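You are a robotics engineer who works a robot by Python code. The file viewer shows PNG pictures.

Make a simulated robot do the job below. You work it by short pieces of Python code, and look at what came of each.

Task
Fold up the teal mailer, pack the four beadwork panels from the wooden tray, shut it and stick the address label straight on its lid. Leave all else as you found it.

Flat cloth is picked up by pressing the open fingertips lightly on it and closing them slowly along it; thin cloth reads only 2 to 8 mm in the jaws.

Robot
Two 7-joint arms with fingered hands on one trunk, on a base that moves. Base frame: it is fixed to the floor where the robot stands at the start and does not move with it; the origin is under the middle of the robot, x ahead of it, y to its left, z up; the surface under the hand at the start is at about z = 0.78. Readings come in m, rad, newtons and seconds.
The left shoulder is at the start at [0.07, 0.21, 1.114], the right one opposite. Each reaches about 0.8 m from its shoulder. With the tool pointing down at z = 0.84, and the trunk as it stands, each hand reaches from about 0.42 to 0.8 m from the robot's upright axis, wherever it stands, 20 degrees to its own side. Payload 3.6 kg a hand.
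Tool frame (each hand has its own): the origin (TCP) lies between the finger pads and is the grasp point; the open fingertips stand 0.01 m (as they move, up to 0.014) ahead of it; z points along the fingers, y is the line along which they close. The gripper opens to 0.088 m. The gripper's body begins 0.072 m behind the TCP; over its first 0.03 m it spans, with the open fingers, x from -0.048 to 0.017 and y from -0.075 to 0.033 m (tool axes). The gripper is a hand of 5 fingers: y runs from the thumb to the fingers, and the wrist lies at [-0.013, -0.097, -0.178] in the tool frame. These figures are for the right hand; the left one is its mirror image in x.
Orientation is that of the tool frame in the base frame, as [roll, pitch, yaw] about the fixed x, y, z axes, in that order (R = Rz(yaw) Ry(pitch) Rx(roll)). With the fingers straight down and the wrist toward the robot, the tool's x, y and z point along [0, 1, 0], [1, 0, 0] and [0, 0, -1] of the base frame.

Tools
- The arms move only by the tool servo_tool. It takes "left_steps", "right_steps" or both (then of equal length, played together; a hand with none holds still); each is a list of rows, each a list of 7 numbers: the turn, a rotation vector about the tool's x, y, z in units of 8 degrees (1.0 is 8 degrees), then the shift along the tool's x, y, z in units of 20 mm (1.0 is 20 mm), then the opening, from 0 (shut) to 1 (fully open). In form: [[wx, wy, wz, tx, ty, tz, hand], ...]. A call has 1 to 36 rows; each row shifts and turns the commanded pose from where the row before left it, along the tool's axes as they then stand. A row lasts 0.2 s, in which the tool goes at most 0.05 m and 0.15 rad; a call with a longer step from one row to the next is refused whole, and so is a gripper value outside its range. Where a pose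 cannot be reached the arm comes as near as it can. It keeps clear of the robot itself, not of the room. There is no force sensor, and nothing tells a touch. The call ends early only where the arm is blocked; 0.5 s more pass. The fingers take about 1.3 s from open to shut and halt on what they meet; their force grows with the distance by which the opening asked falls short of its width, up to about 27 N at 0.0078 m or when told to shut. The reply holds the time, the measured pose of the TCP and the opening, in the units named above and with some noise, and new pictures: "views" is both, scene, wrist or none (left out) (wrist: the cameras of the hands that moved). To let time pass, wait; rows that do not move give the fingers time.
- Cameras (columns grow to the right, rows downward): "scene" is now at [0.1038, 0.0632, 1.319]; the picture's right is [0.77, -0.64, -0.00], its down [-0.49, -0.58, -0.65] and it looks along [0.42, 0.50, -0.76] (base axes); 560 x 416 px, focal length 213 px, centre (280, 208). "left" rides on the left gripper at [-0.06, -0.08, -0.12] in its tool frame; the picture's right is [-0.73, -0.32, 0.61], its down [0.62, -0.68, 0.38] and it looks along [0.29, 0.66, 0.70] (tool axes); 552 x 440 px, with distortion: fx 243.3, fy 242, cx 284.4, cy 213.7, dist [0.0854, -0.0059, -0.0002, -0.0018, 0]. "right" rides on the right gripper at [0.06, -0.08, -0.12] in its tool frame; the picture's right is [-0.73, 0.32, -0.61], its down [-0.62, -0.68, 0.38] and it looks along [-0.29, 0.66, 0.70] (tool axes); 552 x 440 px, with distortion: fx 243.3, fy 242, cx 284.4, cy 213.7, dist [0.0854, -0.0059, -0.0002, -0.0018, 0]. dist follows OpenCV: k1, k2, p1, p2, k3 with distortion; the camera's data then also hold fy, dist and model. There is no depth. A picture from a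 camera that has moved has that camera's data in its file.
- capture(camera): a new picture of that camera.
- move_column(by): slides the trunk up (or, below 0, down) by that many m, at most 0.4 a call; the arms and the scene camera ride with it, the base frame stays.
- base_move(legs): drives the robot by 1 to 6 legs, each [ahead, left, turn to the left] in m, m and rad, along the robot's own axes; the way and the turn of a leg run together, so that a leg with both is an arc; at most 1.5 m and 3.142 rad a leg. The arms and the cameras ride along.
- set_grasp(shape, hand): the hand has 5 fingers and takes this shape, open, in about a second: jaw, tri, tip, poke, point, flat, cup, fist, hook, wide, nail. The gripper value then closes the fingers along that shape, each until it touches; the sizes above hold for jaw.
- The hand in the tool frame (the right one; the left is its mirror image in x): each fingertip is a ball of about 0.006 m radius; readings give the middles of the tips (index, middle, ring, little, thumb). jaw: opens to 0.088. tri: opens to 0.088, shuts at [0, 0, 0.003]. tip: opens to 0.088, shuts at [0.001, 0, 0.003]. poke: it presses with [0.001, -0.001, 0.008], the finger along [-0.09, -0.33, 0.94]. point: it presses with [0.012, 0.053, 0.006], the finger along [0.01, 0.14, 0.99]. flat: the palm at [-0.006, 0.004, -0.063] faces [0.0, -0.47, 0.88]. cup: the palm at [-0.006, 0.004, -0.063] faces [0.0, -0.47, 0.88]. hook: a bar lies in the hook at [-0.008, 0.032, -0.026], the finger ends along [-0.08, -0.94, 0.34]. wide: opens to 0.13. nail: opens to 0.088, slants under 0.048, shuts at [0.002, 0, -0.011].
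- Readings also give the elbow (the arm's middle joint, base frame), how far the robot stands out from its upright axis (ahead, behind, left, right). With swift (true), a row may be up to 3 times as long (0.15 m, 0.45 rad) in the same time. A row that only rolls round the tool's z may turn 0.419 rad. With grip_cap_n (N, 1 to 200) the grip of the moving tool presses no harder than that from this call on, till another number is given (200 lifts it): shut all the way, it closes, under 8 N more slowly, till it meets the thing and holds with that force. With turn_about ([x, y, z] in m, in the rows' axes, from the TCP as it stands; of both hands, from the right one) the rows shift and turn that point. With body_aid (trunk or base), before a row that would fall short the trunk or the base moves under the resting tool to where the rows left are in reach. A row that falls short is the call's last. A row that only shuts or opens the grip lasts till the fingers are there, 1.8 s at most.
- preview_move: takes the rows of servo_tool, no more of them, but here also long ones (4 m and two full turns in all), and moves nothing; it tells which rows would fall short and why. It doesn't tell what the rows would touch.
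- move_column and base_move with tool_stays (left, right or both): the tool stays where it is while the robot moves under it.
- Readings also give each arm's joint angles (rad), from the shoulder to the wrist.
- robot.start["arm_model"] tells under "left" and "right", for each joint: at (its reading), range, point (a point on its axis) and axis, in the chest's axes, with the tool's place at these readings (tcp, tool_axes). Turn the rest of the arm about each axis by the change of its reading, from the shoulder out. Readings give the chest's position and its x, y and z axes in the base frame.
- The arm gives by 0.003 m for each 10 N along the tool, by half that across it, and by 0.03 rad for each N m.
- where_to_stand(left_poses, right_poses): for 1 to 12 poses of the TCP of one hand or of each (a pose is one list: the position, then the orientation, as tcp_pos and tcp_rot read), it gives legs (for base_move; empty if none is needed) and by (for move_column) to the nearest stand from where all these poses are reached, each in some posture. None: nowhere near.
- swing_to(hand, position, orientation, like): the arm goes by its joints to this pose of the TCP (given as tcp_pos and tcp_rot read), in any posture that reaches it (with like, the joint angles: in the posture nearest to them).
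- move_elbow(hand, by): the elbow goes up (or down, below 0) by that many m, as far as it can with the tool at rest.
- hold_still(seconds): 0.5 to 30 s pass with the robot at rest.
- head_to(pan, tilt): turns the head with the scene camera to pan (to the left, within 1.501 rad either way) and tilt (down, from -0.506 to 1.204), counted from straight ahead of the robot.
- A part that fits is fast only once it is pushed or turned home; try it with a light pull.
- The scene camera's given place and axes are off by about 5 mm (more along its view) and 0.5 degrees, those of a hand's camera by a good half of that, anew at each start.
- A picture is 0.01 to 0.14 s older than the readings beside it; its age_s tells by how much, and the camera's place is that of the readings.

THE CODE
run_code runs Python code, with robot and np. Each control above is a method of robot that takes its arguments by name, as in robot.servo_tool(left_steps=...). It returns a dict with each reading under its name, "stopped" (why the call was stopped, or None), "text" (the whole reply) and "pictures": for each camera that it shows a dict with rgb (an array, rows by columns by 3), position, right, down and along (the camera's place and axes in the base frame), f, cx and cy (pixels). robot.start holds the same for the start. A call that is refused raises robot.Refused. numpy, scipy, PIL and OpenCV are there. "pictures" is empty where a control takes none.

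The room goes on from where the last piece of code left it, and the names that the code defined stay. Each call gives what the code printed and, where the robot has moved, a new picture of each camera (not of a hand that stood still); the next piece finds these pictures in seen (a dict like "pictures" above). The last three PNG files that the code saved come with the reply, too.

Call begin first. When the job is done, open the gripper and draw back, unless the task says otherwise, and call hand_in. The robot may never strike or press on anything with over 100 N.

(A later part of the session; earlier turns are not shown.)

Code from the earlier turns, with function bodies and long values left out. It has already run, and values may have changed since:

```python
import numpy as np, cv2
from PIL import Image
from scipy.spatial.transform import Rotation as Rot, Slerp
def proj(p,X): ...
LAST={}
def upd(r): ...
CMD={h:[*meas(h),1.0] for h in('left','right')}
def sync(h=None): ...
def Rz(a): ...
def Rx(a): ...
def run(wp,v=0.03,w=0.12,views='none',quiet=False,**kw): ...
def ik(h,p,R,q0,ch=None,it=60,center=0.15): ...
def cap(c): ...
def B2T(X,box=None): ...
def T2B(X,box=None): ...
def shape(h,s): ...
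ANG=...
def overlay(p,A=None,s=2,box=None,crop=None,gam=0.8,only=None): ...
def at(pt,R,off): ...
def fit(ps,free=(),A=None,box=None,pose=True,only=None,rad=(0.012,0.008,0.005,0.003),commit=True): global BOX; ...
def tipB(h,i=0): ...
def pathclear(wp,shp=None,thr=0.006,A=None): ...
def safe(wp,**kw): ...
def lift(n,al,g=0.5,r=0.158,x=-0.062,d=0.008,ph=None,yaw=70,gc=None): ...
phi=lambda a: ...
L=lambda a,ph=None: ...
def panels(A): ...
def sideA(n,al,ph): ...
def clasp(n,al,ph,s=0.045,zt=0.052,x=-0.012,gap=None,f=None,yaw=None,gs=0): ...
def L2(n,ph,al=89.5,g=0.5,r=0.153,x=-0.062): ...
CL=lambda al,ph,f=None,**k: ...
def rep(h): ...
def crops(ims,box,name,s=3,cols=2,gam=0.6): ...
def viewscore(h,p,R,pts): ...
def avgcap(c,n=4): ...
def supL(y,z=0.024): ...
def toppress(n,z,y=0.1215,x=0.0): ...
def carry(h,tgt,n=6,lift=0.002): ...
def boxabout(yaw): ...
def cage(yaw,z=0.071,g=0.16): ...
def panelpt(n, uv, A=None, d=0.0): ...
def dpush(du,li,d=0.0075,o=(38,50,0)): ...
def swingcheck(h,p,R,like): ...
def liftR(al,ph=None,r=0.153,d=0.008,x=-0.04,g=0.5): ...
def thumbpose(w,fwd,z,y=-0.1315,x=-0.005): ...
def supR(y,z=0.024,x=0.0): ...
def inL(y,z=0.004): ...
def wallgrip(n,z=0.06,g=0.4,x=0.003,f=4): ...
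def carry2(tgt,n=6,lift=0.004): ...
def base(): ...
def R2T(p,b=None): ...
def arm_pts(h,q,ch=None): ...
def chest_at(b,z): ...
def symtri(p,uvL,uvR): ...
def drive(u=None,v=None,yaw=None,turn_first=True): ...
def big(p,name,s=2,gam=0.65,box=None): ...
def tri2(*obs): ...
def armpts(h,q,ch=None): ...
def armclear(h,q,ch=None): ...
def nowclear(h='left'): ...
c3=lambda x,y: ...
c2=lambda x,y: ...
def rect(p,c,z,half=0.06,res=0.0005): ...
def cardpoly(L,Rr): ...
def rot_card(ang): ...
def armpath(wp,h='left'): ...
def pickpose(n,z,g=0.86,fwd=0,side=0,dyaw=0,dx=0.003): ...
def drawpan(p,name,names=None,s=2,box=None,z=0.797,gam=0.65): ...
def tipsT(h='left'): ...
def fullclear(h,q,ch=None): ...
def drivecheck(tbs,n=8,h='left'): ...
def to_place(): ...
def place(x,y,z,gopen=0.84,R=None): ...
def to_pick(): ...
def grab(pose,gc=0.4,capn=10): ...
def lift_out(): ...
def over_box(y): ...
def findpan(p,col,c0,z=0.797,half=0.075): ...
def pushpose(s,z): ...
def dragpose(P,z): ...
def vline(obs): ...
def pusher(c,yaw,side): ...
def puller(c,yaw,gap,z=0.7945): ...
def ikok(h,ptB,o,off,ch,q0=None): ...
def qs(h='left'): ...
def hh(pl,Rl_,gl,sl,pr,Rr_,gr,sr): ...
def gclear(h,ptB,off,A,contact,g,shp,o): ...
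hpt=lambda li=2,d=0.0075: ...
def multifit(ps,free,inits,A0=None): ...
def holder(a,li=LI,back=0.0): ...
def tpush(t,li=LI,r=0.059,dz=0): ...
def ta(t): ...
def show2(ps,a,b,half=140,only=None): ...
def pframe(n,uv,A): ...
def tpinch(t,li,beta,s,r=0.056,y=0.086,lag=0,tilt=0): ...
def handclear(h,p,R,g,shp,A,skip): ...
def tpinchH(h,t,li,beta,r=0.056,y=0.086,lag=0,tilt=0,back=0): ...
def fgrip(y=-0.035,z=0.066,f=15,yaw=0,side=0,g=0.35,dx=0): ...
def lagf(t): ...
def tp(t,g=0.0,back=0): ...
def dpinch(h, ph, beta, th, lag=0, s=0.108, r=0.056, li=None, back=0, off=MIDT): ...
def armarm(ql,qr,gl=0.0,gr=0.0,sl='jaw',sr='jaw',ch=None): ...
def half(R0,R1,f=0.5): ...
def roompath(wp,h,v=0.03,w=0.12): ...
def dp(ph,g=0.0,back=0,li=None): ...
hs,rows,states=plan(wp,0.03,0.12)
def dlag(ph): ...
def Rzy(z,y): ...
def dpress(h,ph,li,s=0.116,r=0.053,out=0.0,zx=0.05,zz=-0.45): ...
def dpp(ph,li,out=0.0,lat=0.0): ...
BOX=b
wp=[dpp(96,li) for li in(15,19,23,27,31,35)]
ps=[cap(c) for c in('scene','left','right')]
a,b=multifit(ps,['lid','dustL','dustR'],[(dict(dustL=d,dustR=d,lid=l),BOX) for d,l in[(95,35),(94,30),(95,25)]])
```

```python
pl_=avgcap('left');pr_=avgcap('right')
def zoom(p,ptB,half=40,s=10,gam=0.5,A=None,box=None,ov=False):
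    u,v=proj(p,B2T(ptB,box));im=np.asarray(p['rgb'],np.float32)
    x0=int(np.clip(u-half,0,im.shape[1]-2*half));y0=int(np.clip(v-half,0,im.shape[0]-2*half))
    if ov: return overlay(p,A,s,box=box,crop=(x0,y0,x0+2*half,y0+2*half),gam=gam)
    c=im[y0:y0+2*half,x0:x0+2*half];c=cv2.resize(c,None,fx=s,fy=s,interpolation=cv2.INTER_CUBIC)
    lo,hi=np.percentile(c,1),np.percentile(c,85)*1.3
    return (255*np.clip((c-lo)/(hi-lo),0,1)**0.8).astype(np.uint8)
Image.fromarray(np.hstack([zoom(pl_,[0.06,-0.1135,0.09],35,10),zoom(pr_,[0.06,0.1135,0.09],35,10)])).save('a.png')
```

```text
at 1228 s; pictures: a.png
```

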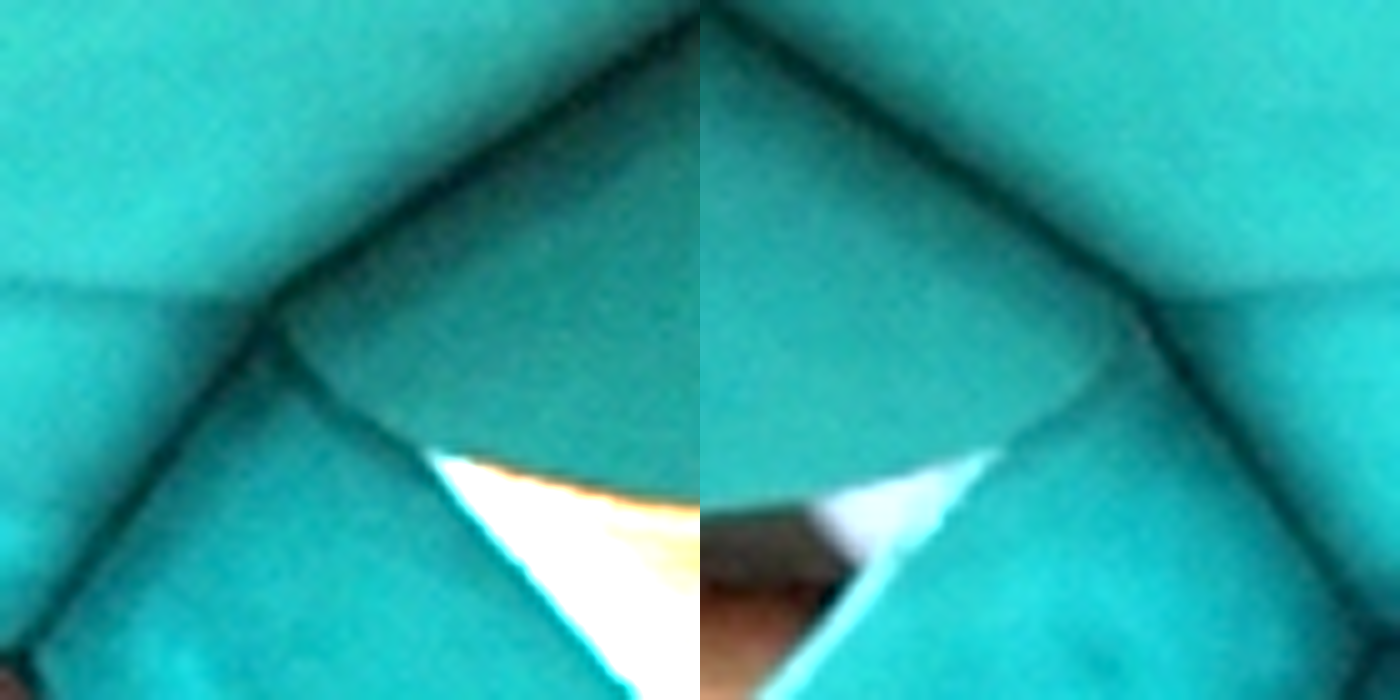

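```python
r=safe([dpp(96,34,lat=0.004),dpp(96,33,lat=0.008),dpp(96,33,lat=0.016)],v=0.002)
ps=[cap(c) for c in('scene','left','right')]
a,b=multifit(ps,['lid','dustL','dustR'],[(dict(dustL=d,dustR=d,lid=l),BOX) for d,l in[(88,22),(80,18),(85,20)]])
show2(ps,a,b)
```

```text
left at [0.488  0.2623 0.9273] err mm [1.3 2.2 0.2] deg [ 0.1 -0.3 -0.2] w 0.0003
right at [ 0.516  -0.0098  0.9272] err mm [-1.   0.3  0.1] deg [-0.1  0.3  0.1] w 0.0003
fit [0.5763 0.1343] 6.46 {'lid': (15.7), 'dustL': (67.6), 'dustR': (70.9)} n [359, 213, 219] med 0.45
fit [0.5763 0.1343] 6.47 {'lid': (15.6), 'dustL': (67.5), 'dustR': (89.2)} n [349, 203, 210] med 0.46
fit [0.5765 0.1343] 6.46 {'lid': (16.1), 'dustL': (82.7), 'dustR': (89.4)} n [283, 179, 217] med 0.5
at 1231 s; pictures: scene, right, left, a.png, b.png, c.png
```

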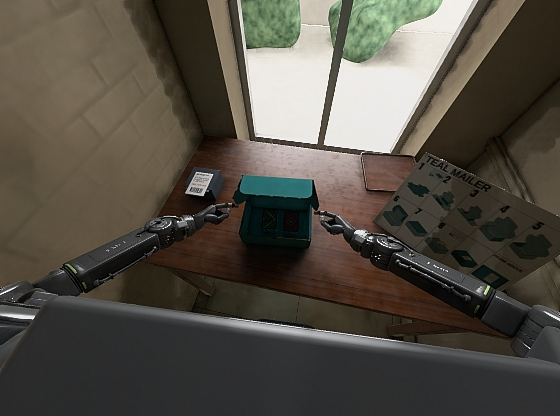

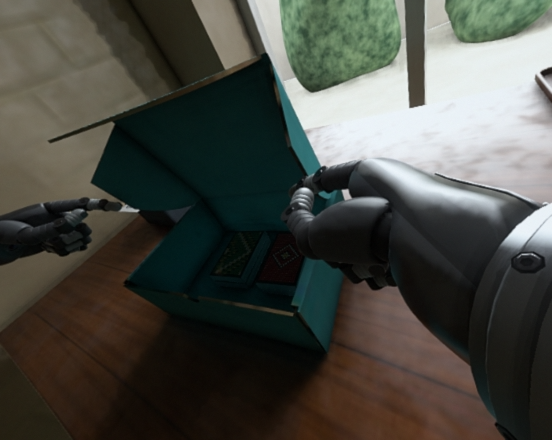

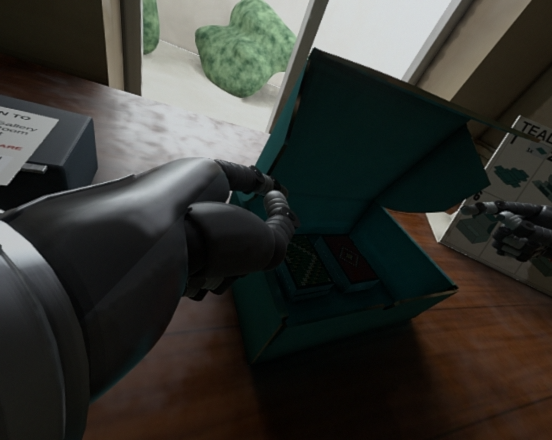

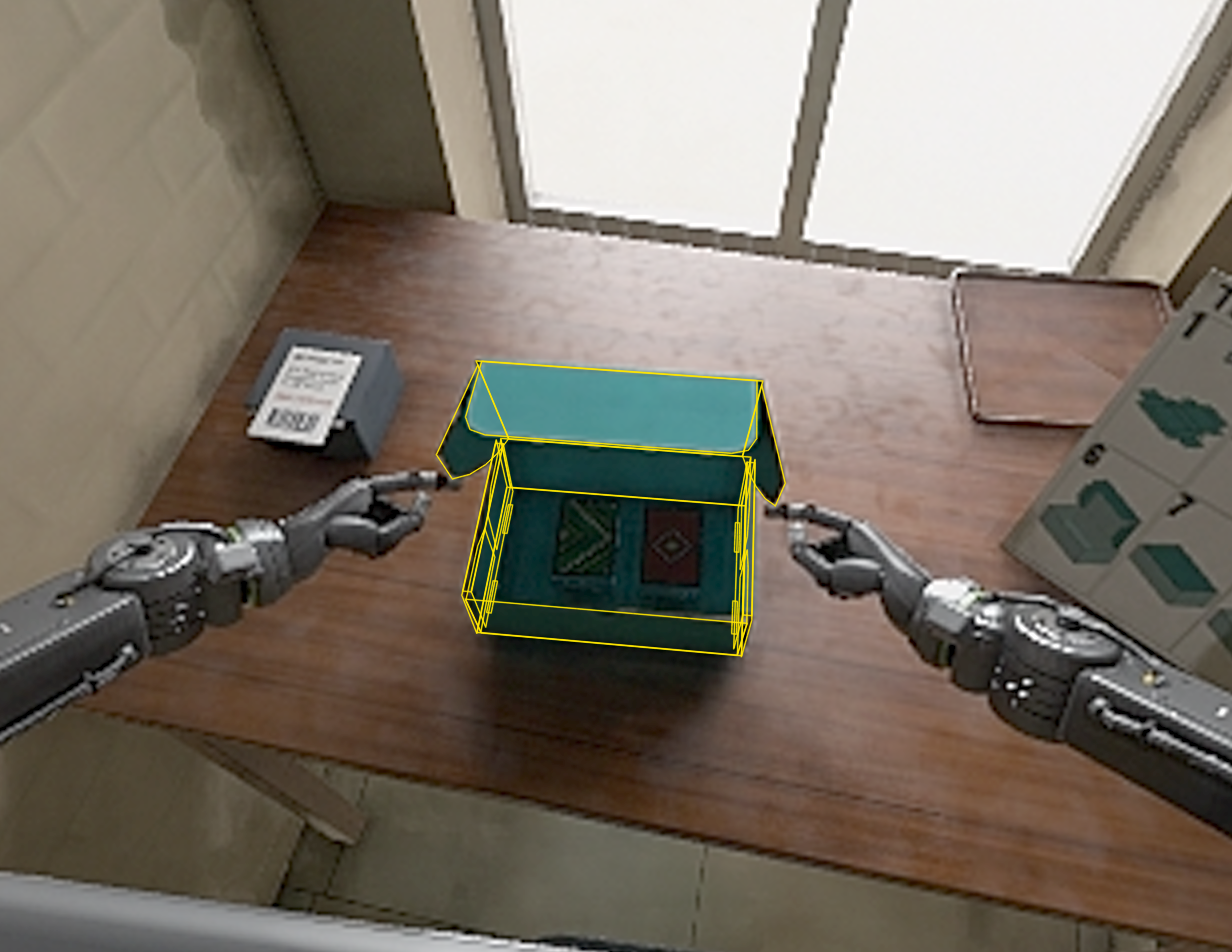

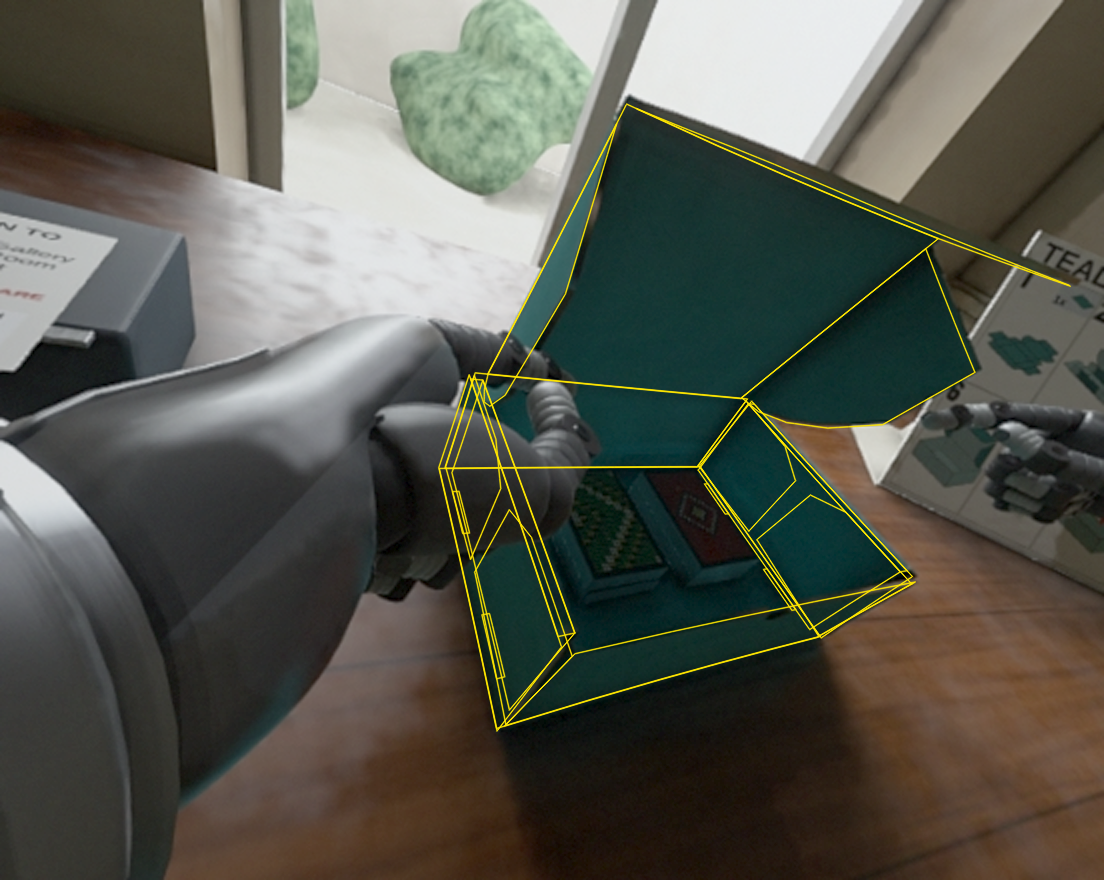

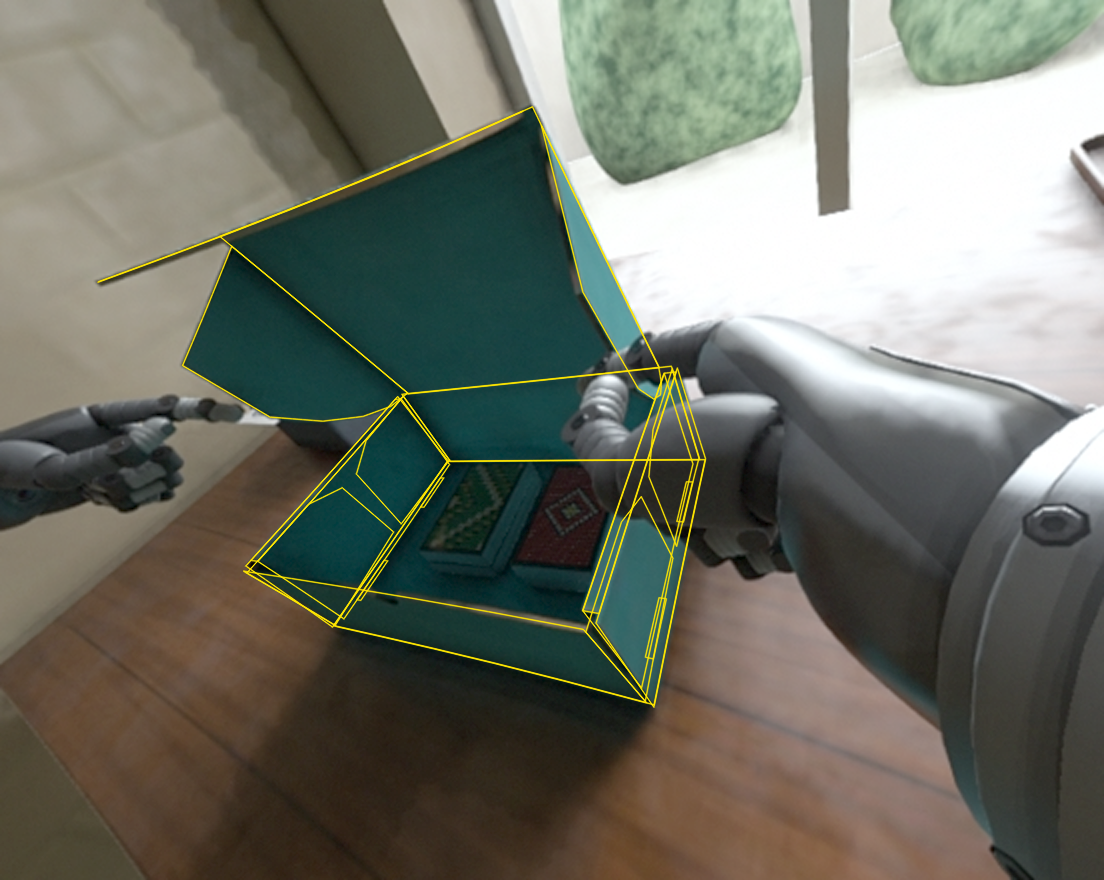

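```python
r=safe([dpp(96,30,lat=0.05)],v=0.02)
for k in range(2):
    ps=[cap(c) for c in('scene','left','right')]
    a,b=multifit(ps,['lid','tuck','dustL','dustR'],[(dict(dustL=d,dustR=d+3,lid=l),BOX) for d,l in[(67,15.5),(60,15)]])
    if k==0: upd(robot.hold_still(seconds=8))
show2(ps,a,b)
```

```text
left at [0.4884 0.2963 0.9321] err mm [ 1.6  2.  -0.4] deg [ 0.2 -0.3 -0.3] w 0.0003
right at [ 0.5237 -0.0432  0.933 ] err mm [-1.   0.2  0.5] deg [-0.1  0.3  0.1] w 0.0003
fit [0.576  0.1344] 6.25 {'lid': (15.9), 'tuck': (70.1), 'dustL': (68.5), 'dustR': (71.3)} n [354, 214, 253] med 0.54
fit [0.576  0.1344] 6.25 {'lid': (15.9), 'tuck': (70.1), 'dustL': (68.5), 'dustR': (71.3)} n [354, 209, 252] med 0.54
fit [0.5761 0.1343] 6.25 {'lid': (15.9), 'tuck': (71.1), 'dustL': (68.5), 'dustR': (71.4)} n [367, 211, 254] med 0.54
fit [0.5761 0.1344] 6.24 {'lid': (15.9), 'tuck': (71.3), 'dustL': (68.5), 'dustR': (71.4)} n [364, 208, 255] med 0.53
at 1240 s; pictures: scene, right, left, a.png, b.png, c.png
```

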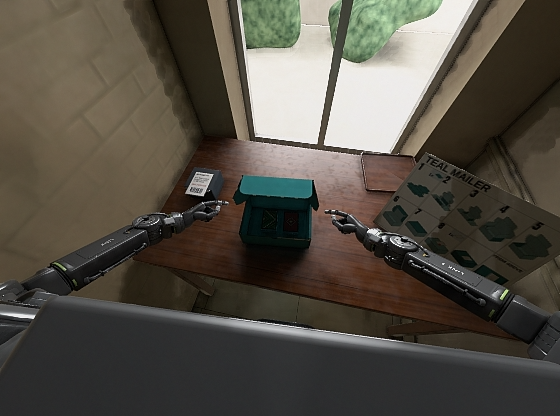

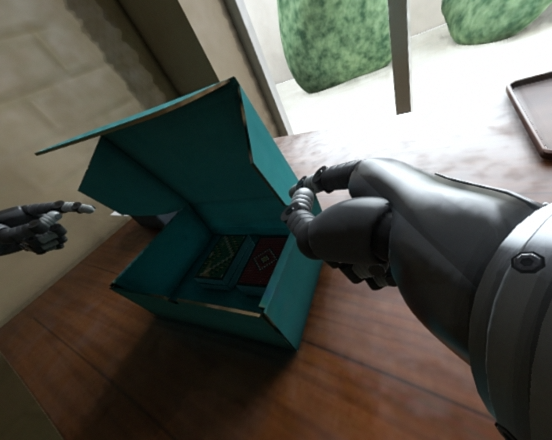

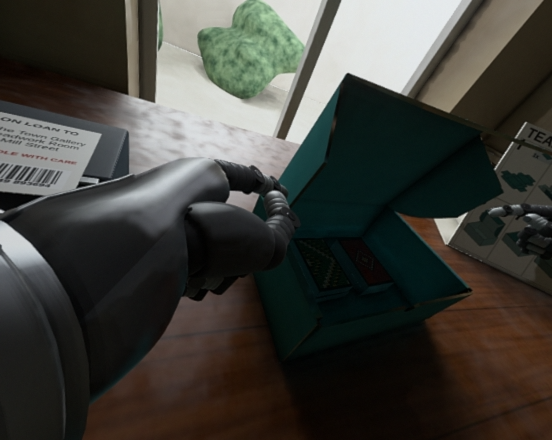

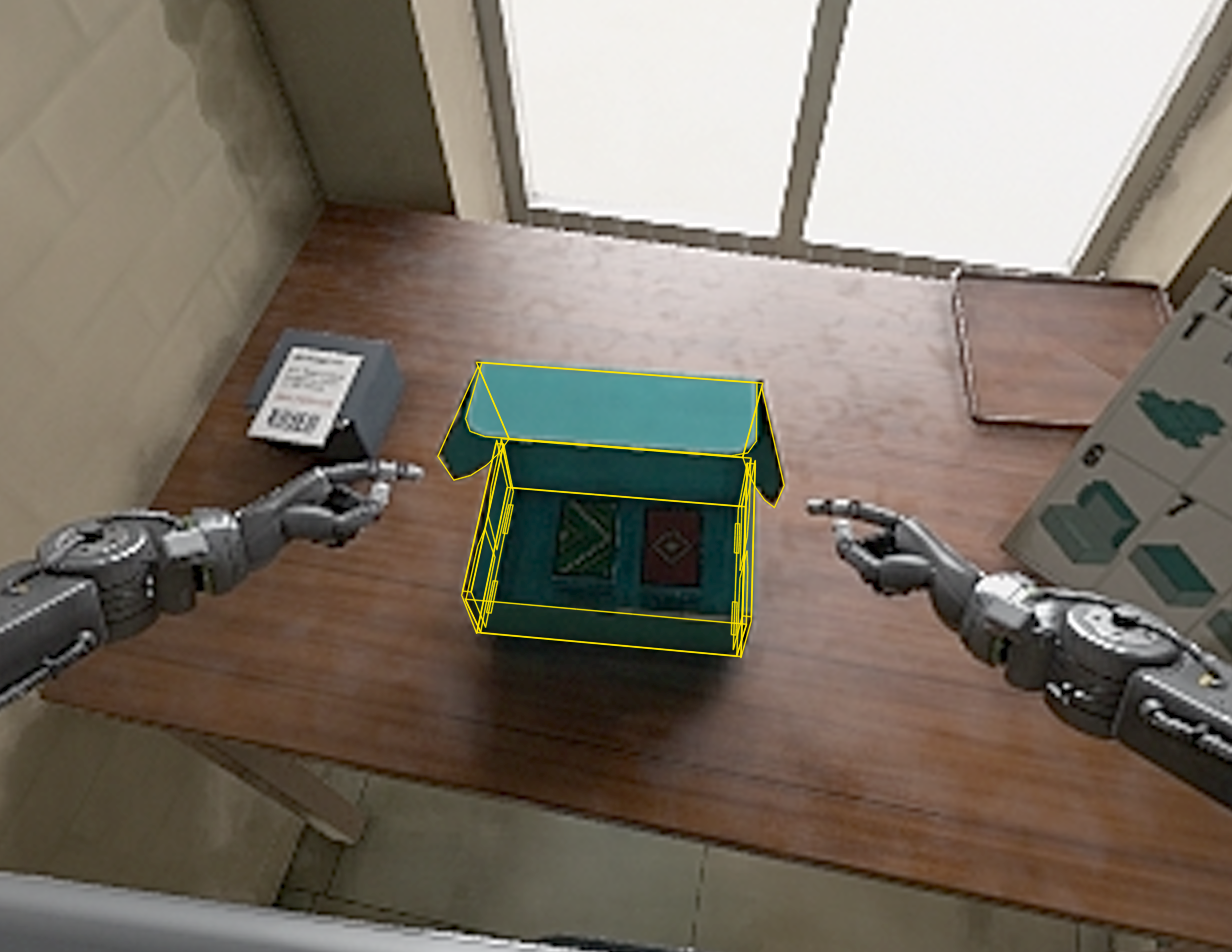

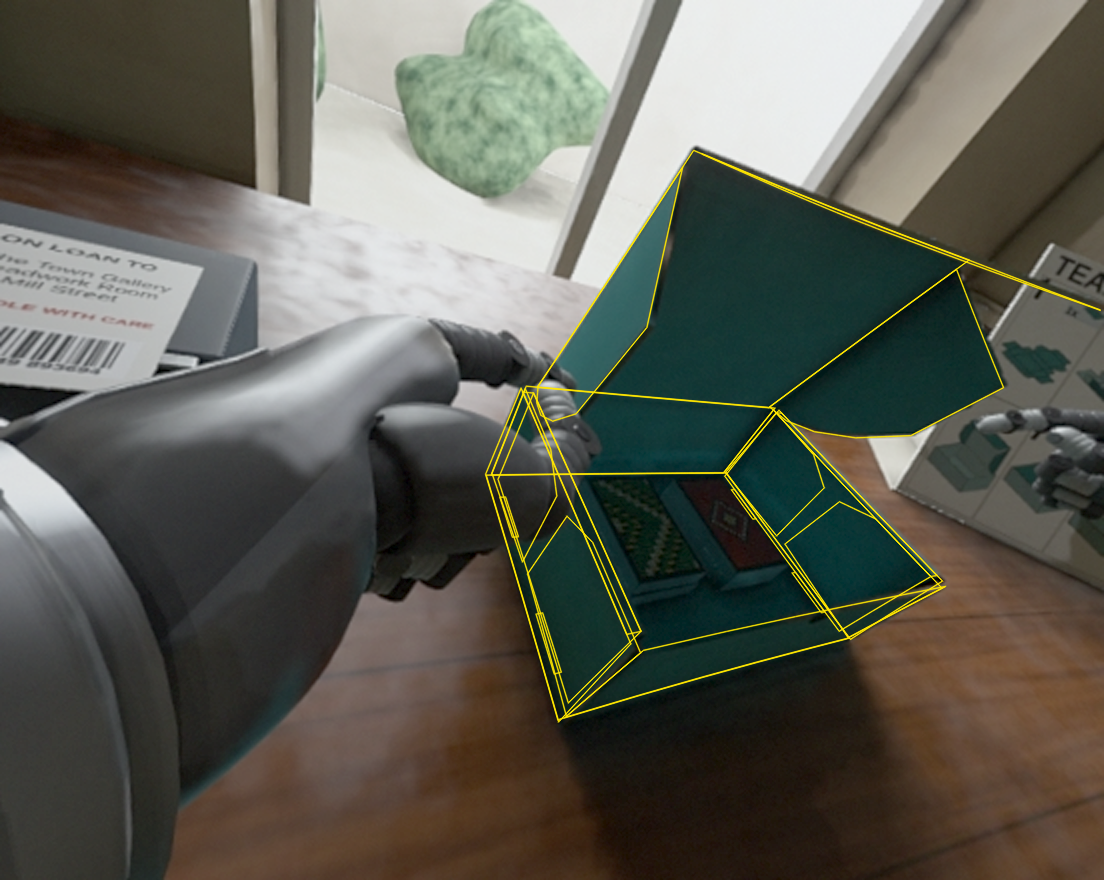

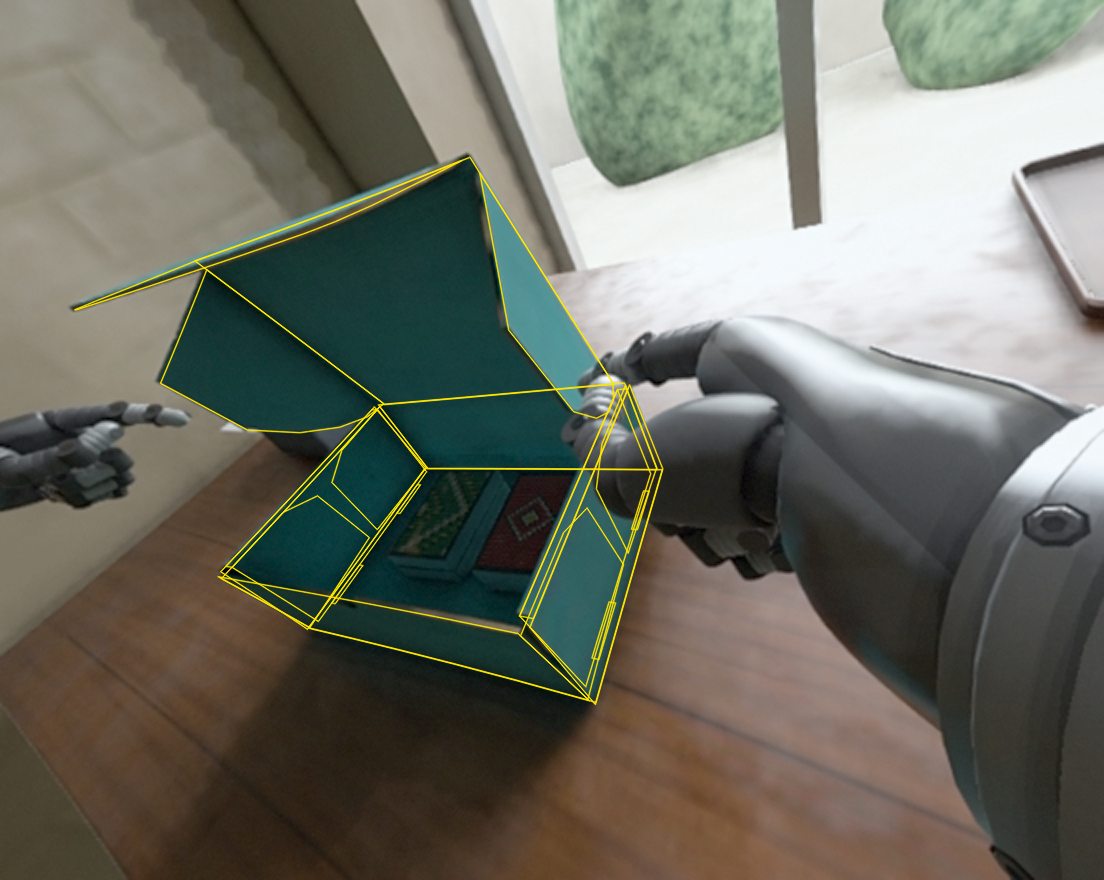

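```python
BOX=b;ANG.update(a)
r=safe([dpp(96,16,lat=0.085)],v=0.03)
shape('left','tip');shape('right','tip')
r=run([{h:(None,None,0.28) for h in hs}|{'n':1},{h:(None,None,0.28) for h in hs}|{'n':3}])
for h in hs: print(h,np.round(LAST[h+'_fingertips'],4))
sync('left');sync('right')
for h in hs: CMD[h][2]=0.28
TI={h:np.array(LAST[h+'_fingertips'][0]) for h in hs};TT={h:np.array(LAST[h+'_fingertips'][4]) for h in hs}
def Rroll(a): return Rot.from_euler('y',-a,degrees=True).as_matrix()
def lgrip(h,L,ph=94,sq=0.0,lat=0.0,ri=0.008,s=0.117,rho=None,dn=0.0):
    sg=1 if h=='left' else -1;n='dust'+('L' if sg>0 else 'R')
    Labs=L+ANG['back']-90
    rho=np.interp(Labs,[14,65],[10,36]) if rho is None else rho
    d=TI[h]-TT[h];dl=np.linalg.norm(d)
    R0=Rzy([0,-sg*0.88,-0.47],[1,0,0]);d0=R0@d/dl
    want=np.array([np.cos(np.radians(ph-90)),sg*np.sin(np.radians(ph-90)),0])
    ax=np.cross(d0,want);R0=Rot.from_rotvec(ax/np.linalg.norm(ax)*np.arccos(d0@want)).as_matrix()@R0
    R=Rroll(rho)@R0
    pt=panelpt(n,(0.165+s,sg*(0.1125+ri)),{n:ph,'lid':L},-0.0075)+np.array([0,sg*(lat-sq),dn])
    R=Rz(BOX['yaw'])@R
    return at(B2T(pt),R,TI[h]),R,0.28
for h in hs:
    q=np.array(LAST[h+'_joint angles'])
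    for L in(16,30,50,67):
        p,R,g=lgrip(h,L);q,e,mg,el=ik(h,p,R,q,it=30,center=0.05);n='dust'+h[0].upper()
        print(h,L,round(e,4),round(mg,2),handclear(h,p,R,0.28,'tip',{'dustL':94,'dustR':94,'lid':L},(n,['index','thumb'])),np.round(T2B(p+R@TI[h]),4),np.round(T2B(p+R@TT[h]),4))
```

```text
left at [0.505  0.3343 0.9551] err mm [1.1 1.8 0.3] deg [ 0.2 -0.2 -0.2] w 0.0003
right at [ 0.5468 -0.0745  0.9568] err mm [-1.7  0.4  2. ] deg [-0.1  0.3  0.3] w 0.0003
left at [0.5055 0.3344 0.9549] err mm [1.6 1.8 0.1] deg [ 0.1 -0.2 -0. ] w 0.0237
right at [ 0.5471 -0.0742  0.957 ] err mm [-1.3  0.7  2.2] deg [-0.1  0.3  0.3] w 0.0257
left [[-0.0001  0.018   0.003 ]
 [ 0.0071 -0.0028 -0.0386]
 [ 0.0211 -0.0062 -0.0462]
 [ 0.0308 -0.0076 -0.0523]
 [-0.0006 -0.0187  0.0033]]
right [[ 0.0001  0.018   0.0034]
 [-0.0074 -0.0032 -0.04  ]
 [-0.0209 -0.006  -0.0466]
 [-0.0302 -0.0075 -0.0515]
 [-0.0006 -0.0187  0.0017]]
left 16 0.0 0.5 (0.002, 'index-lid') [0.0483 0.1194 0.1964] [0.0123 0.1169 0.1901]
left 30 0.0 0.77 (0.002, 'index-lid') [0.0225 0.1194 0.1843] [-0.0125  0.1169  0.1735]
left 50 0.0 0.78 (0.001, 'index-lid') [-0.0077  0.1194  0.1569] [-0.0403  0.1169  0.1401]
left 67 0.0 0.54 (0.001, 'index-lid') [-0.0247  0.1194  0.1267] [-0.0544  0.1169  0.1052]
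right 16 0.0 0.66 (0.002, 'index-lid') [ 0.0483 -0.1194  0.1964] [ 0.0122 -0.1169  0.1901]
right 30 0.0 0.83 (0.002, 'index-lid') [ 0.0225 -0.1194  0.1843] [-0.0126 -0.1169  0.1735]
right 50 0.0 0.73 (0.001, 'index-lid') [-0.0077 -0.1194  0.1569] [-0.0403 -0.1169  0.1401]
right 67 0.0 0.57 (0.001, 'index-lid') [-0.0247 -0.1194  0.1267] [-0.0544 -0.1169  0.1051]
at 1244 s; pictures: scene, right, left
```

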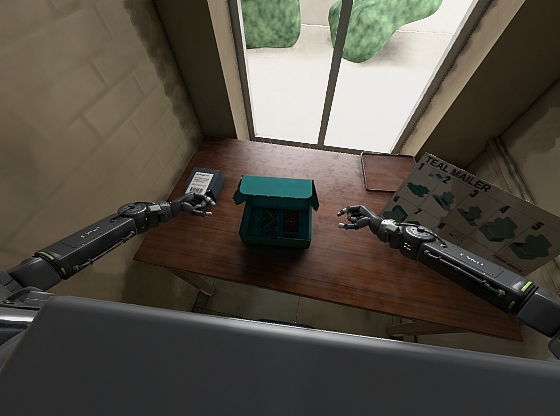

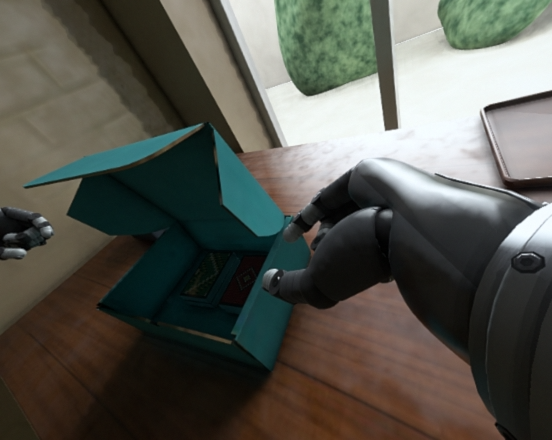

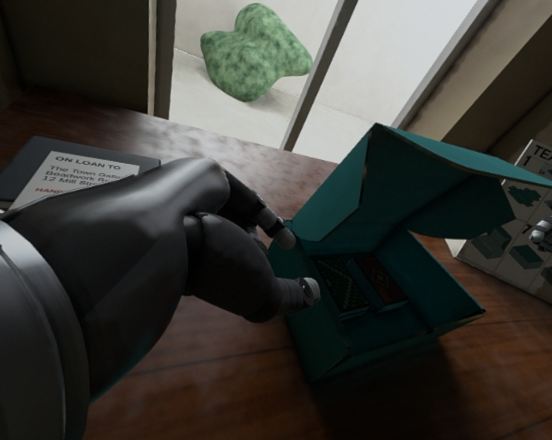

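```python
def lg(L,**k): return {h:lgrip(h,L,**k) for h in hs}
wp=[lg(15.5,lat=0.04),lg(15.2,lat=0.022)]
pathclear(wp,thr=0.01)
r=safe(wp,v=0.02)
r=safe([lg(15.2,lat=0.012),lg(15.5,lat=0.003)],v=0.004)
ps=[cap(c) for c in('scene','left','right')]
a,b=multifit(ps,['lid','dustL','dustR'],[(dict(dustL=d,dustR=d,lid=l),BOX) for d,l in[(90,15.5),(88,17)]])
def flapco(h,i,A,box):
    global BOX
    sv=BOX;BOX=box;sg=1 if h=='left' else -1;n='dust'+h[0].upper()
    o,ex,ey,en=pframe(n,(0.165,sg*0.1125),A);d=tipB(h,i)-o;BOX=sv
    return np.round([d@ex,d@ey*sg,-d@en],4)
for h in hs: print(h,'index s,r,out',flapco(h,0,a,b),'thumb',flapco(h,4,a,b))
show2(ps,a,b)
```

```text
left 9 {'thumb-dustL': (2, 8)}
right 9 {'thumb-dustR': (3, 8)}
left at [0.5918 0.2808 0.9751] err mm [-0.3  0.7  0.2] deg [-0.4  0.2 -0.4] w 0.024
right at [ 0.6247 -0.0032  0.9731] err mm [ 1.7  0.5 -2.1] deg [-0.1 -0.1 -0.5] w 0.0258
left at [0.5922 0.2621 0.9756] err mm [-1.5  1.   0.9] deg [-0.2  0.1 -0.4] w 0.0261
right at [0.6223 0.0157 0.9739] err mm [ 1.9  0.6 -1.1] deg [-0.1  0.1 -0.2] w 0.023
fit [0.5747 0.1333] 6.03 {'lid': (13.9), 'dustL': (89.8), 'dustR': (92.4)} n [288, 125, 195] med 0.57
fit [0.5743 0.1333] 5.93 {'lid': (13.7), 'dustL': (89.6), 'dustR': (92.2)} n [278, 131, 195] med 0.56
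left index s,r,out [0.1176 0.0121 0.012 ] thumb [0.1182 0.049  0.0104]
right index s,r,out [0.1149 0.008  0.0089] thumb [0.1163 0.0439 0.006 ]
at 1248 s; pictures: scene, right, left, a.png, b.png, c.png
```

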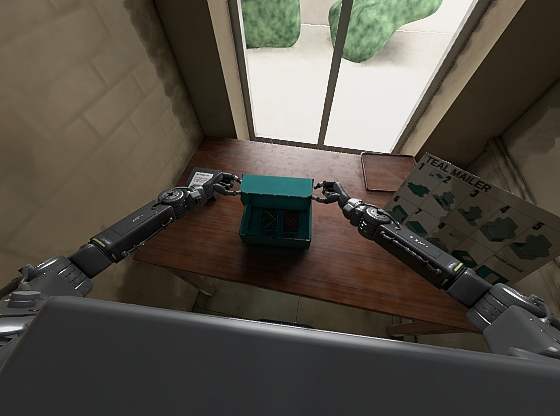

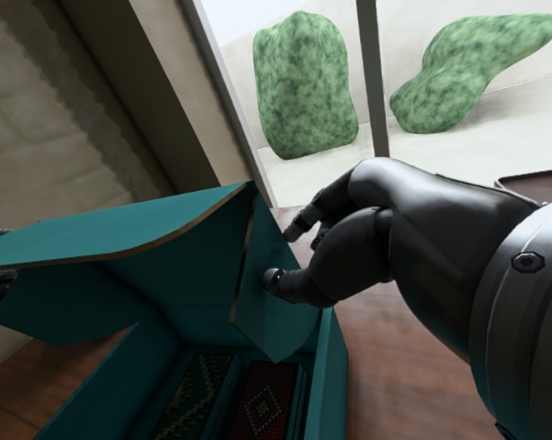

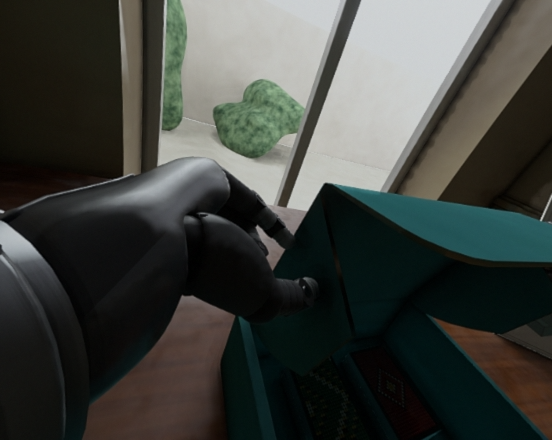

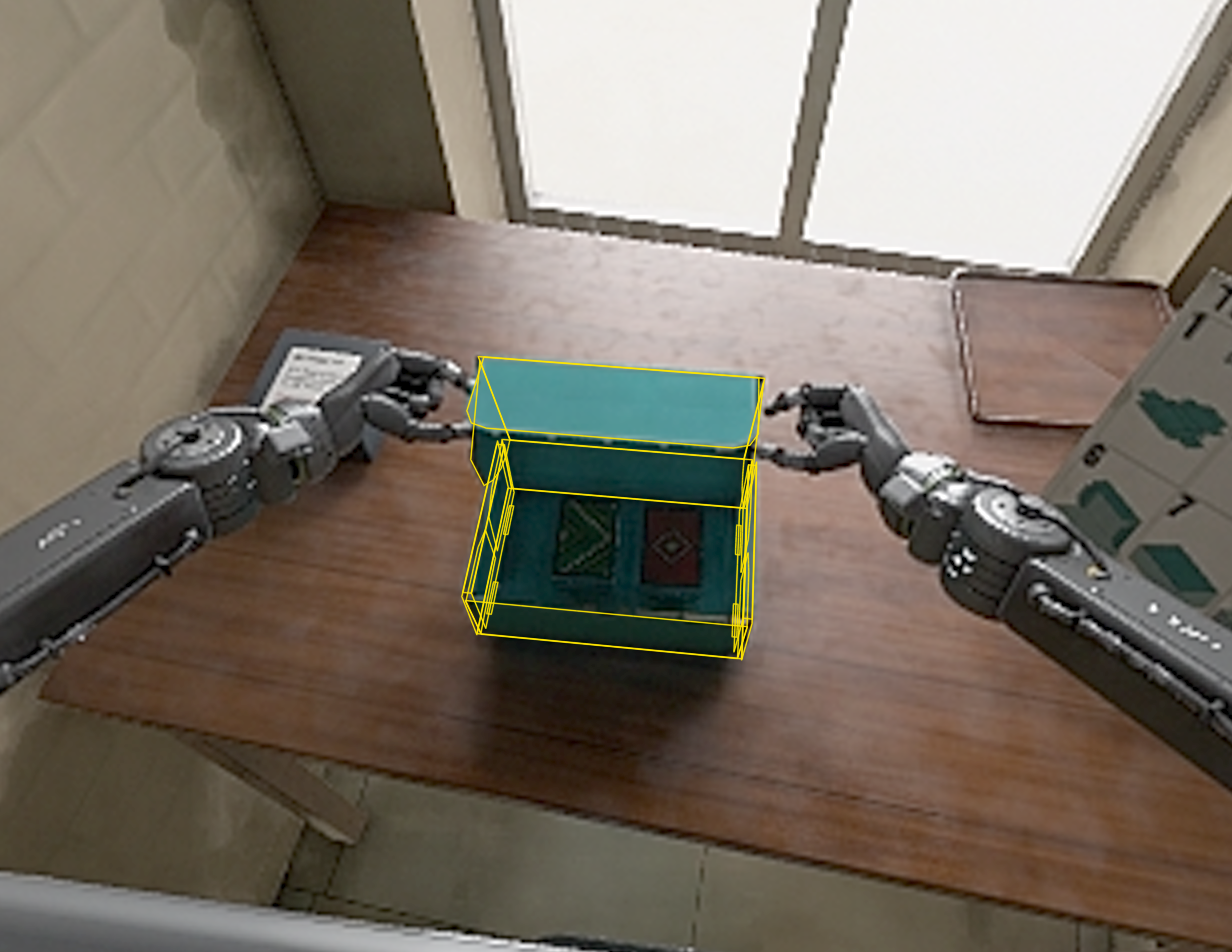

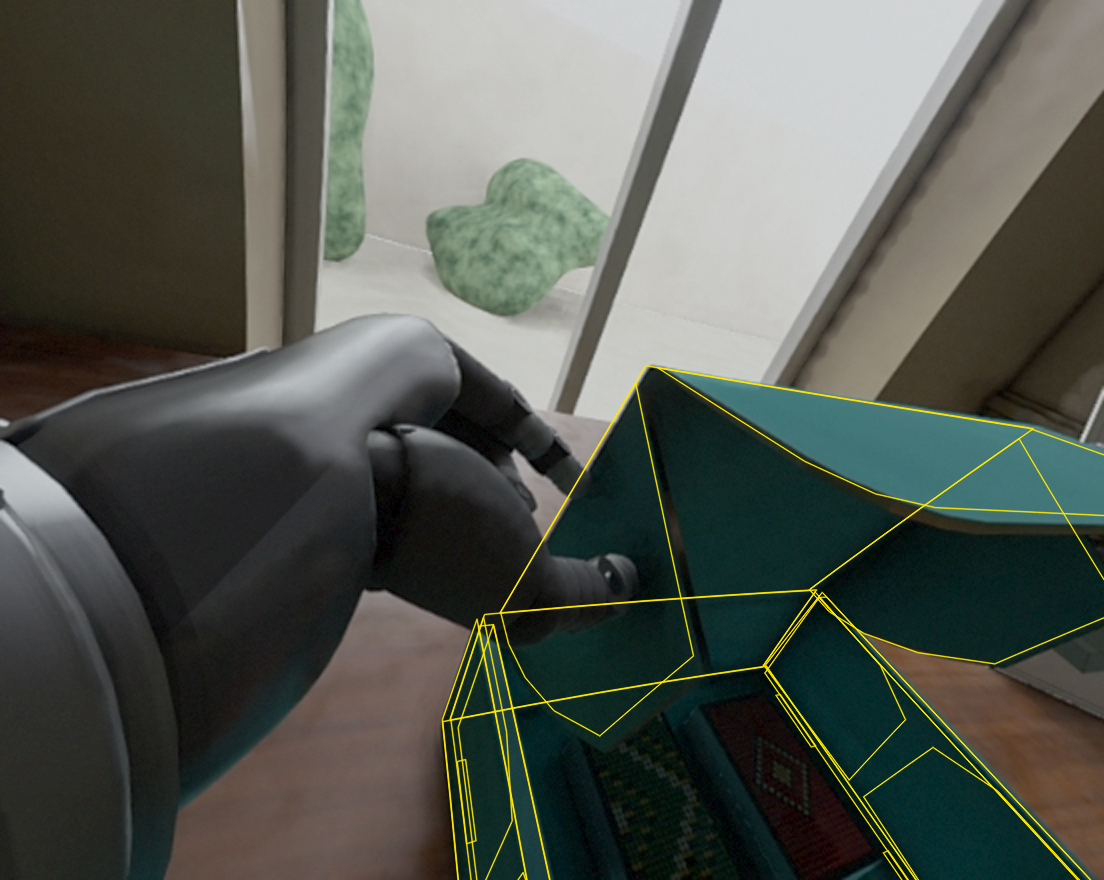

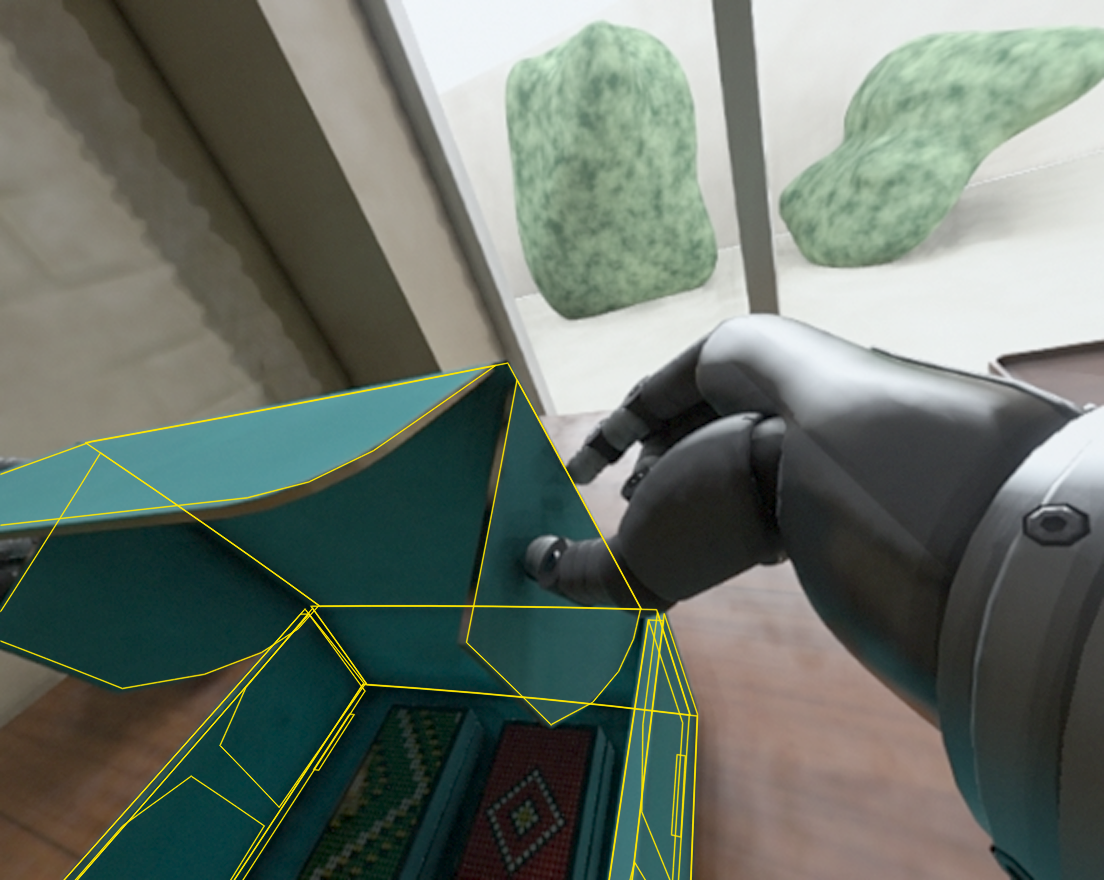

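```python
r=safe([lg(15.3,ph=92,lat=0.0),lg(15.3,ph=92,sq=0.003)],v=0.002)
ps=[cap(c) for c in('scene','left','right')]
a,b=multifit(ps,['lid','dustL','dustR'],[(dict(dustL=95,dustR=95,lid=14),BOX)])
for h in hs: print(h,'index s,r,out',flapco(h,0,a,b),'thumb',flapco(h,4,a,b))
r=safe([lg(L,ph=92,sq=0.003) for L in(19,23,27,31)],v=0.006)
ps=[cap(c) for c in('scene','left','right')]
a,b=multifit(ps,['lid','dustL','dustR'],[(dict(dustL=95,dustR=95,lid=l),BOX) for l in(30,26,22)])
for h in hs: print(h,'index s,r,out',flapco(h,0,a,b),'thumb',flapco(h,4,a,b))
show2(ps,a,b)
```

```text
left at [0.5942 0.2591 0.9763] err mm [-0.7  2.9  1.4] deg [ 0.1 -0.1  0.1] w 0.0247
right at [0.6236 0.017  0.9746] err mm [ 3.1 -3.3 -0.6] deg [ 0.1  0.  -0.4] w 0.0249
fit [0.5756 0.1333] 6.33 {'lid': (14.1), 'dustL': (92.2), 'dustR': (93.8)} n [282, 153, 219] med 0.56
left index s,r,out [0.1181 0.0097 0.0085] thumb [0.1202 0.0468 0.0091]
right index s,r,out [0.1156 0.0073 0.0075] thumb [0.1167 0.0441 0.0072]
left at [0.5657 0.256  0.9588] err mm [-0.8  3.  -0.1] deg [ 0.2 -0.   0.3] w 0.0235
right at [0.5934 0.015  0.9587] err mm [ 1.3 -2.1 -0.4] deg [ 0.1 -0.1 -0.5] w 0.0191
fit [0.5741 0.1314] 5.58 {'lid': (30.0), 'dustL': (95.7), 'dustR': (97.4)} n [208, 120, 178] med 0.54
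fit [0.573  0.1314] 6.04 {'lid': (29.7), 'dustL': (93.1), 'dustR': (97.8)} n [200, 118, 186] med 0.53
fit [0.5747 0.1313] 5.43 {'lid': (20.2), 'dustL': (95.0), 'dustR': (95.5)} n [160, 93, 135] med 0.6
left index s,r,out [0.1165 0.011  0.0107] thumb [0.1231 0.0459 0.0138]
right index s,r,out [0.1195 0.0179 0.0073] thumb [0.1208 0.0298 0.0086]
at 1252 s; pictures: scene, right, left, a.png, b.png, c.png
```

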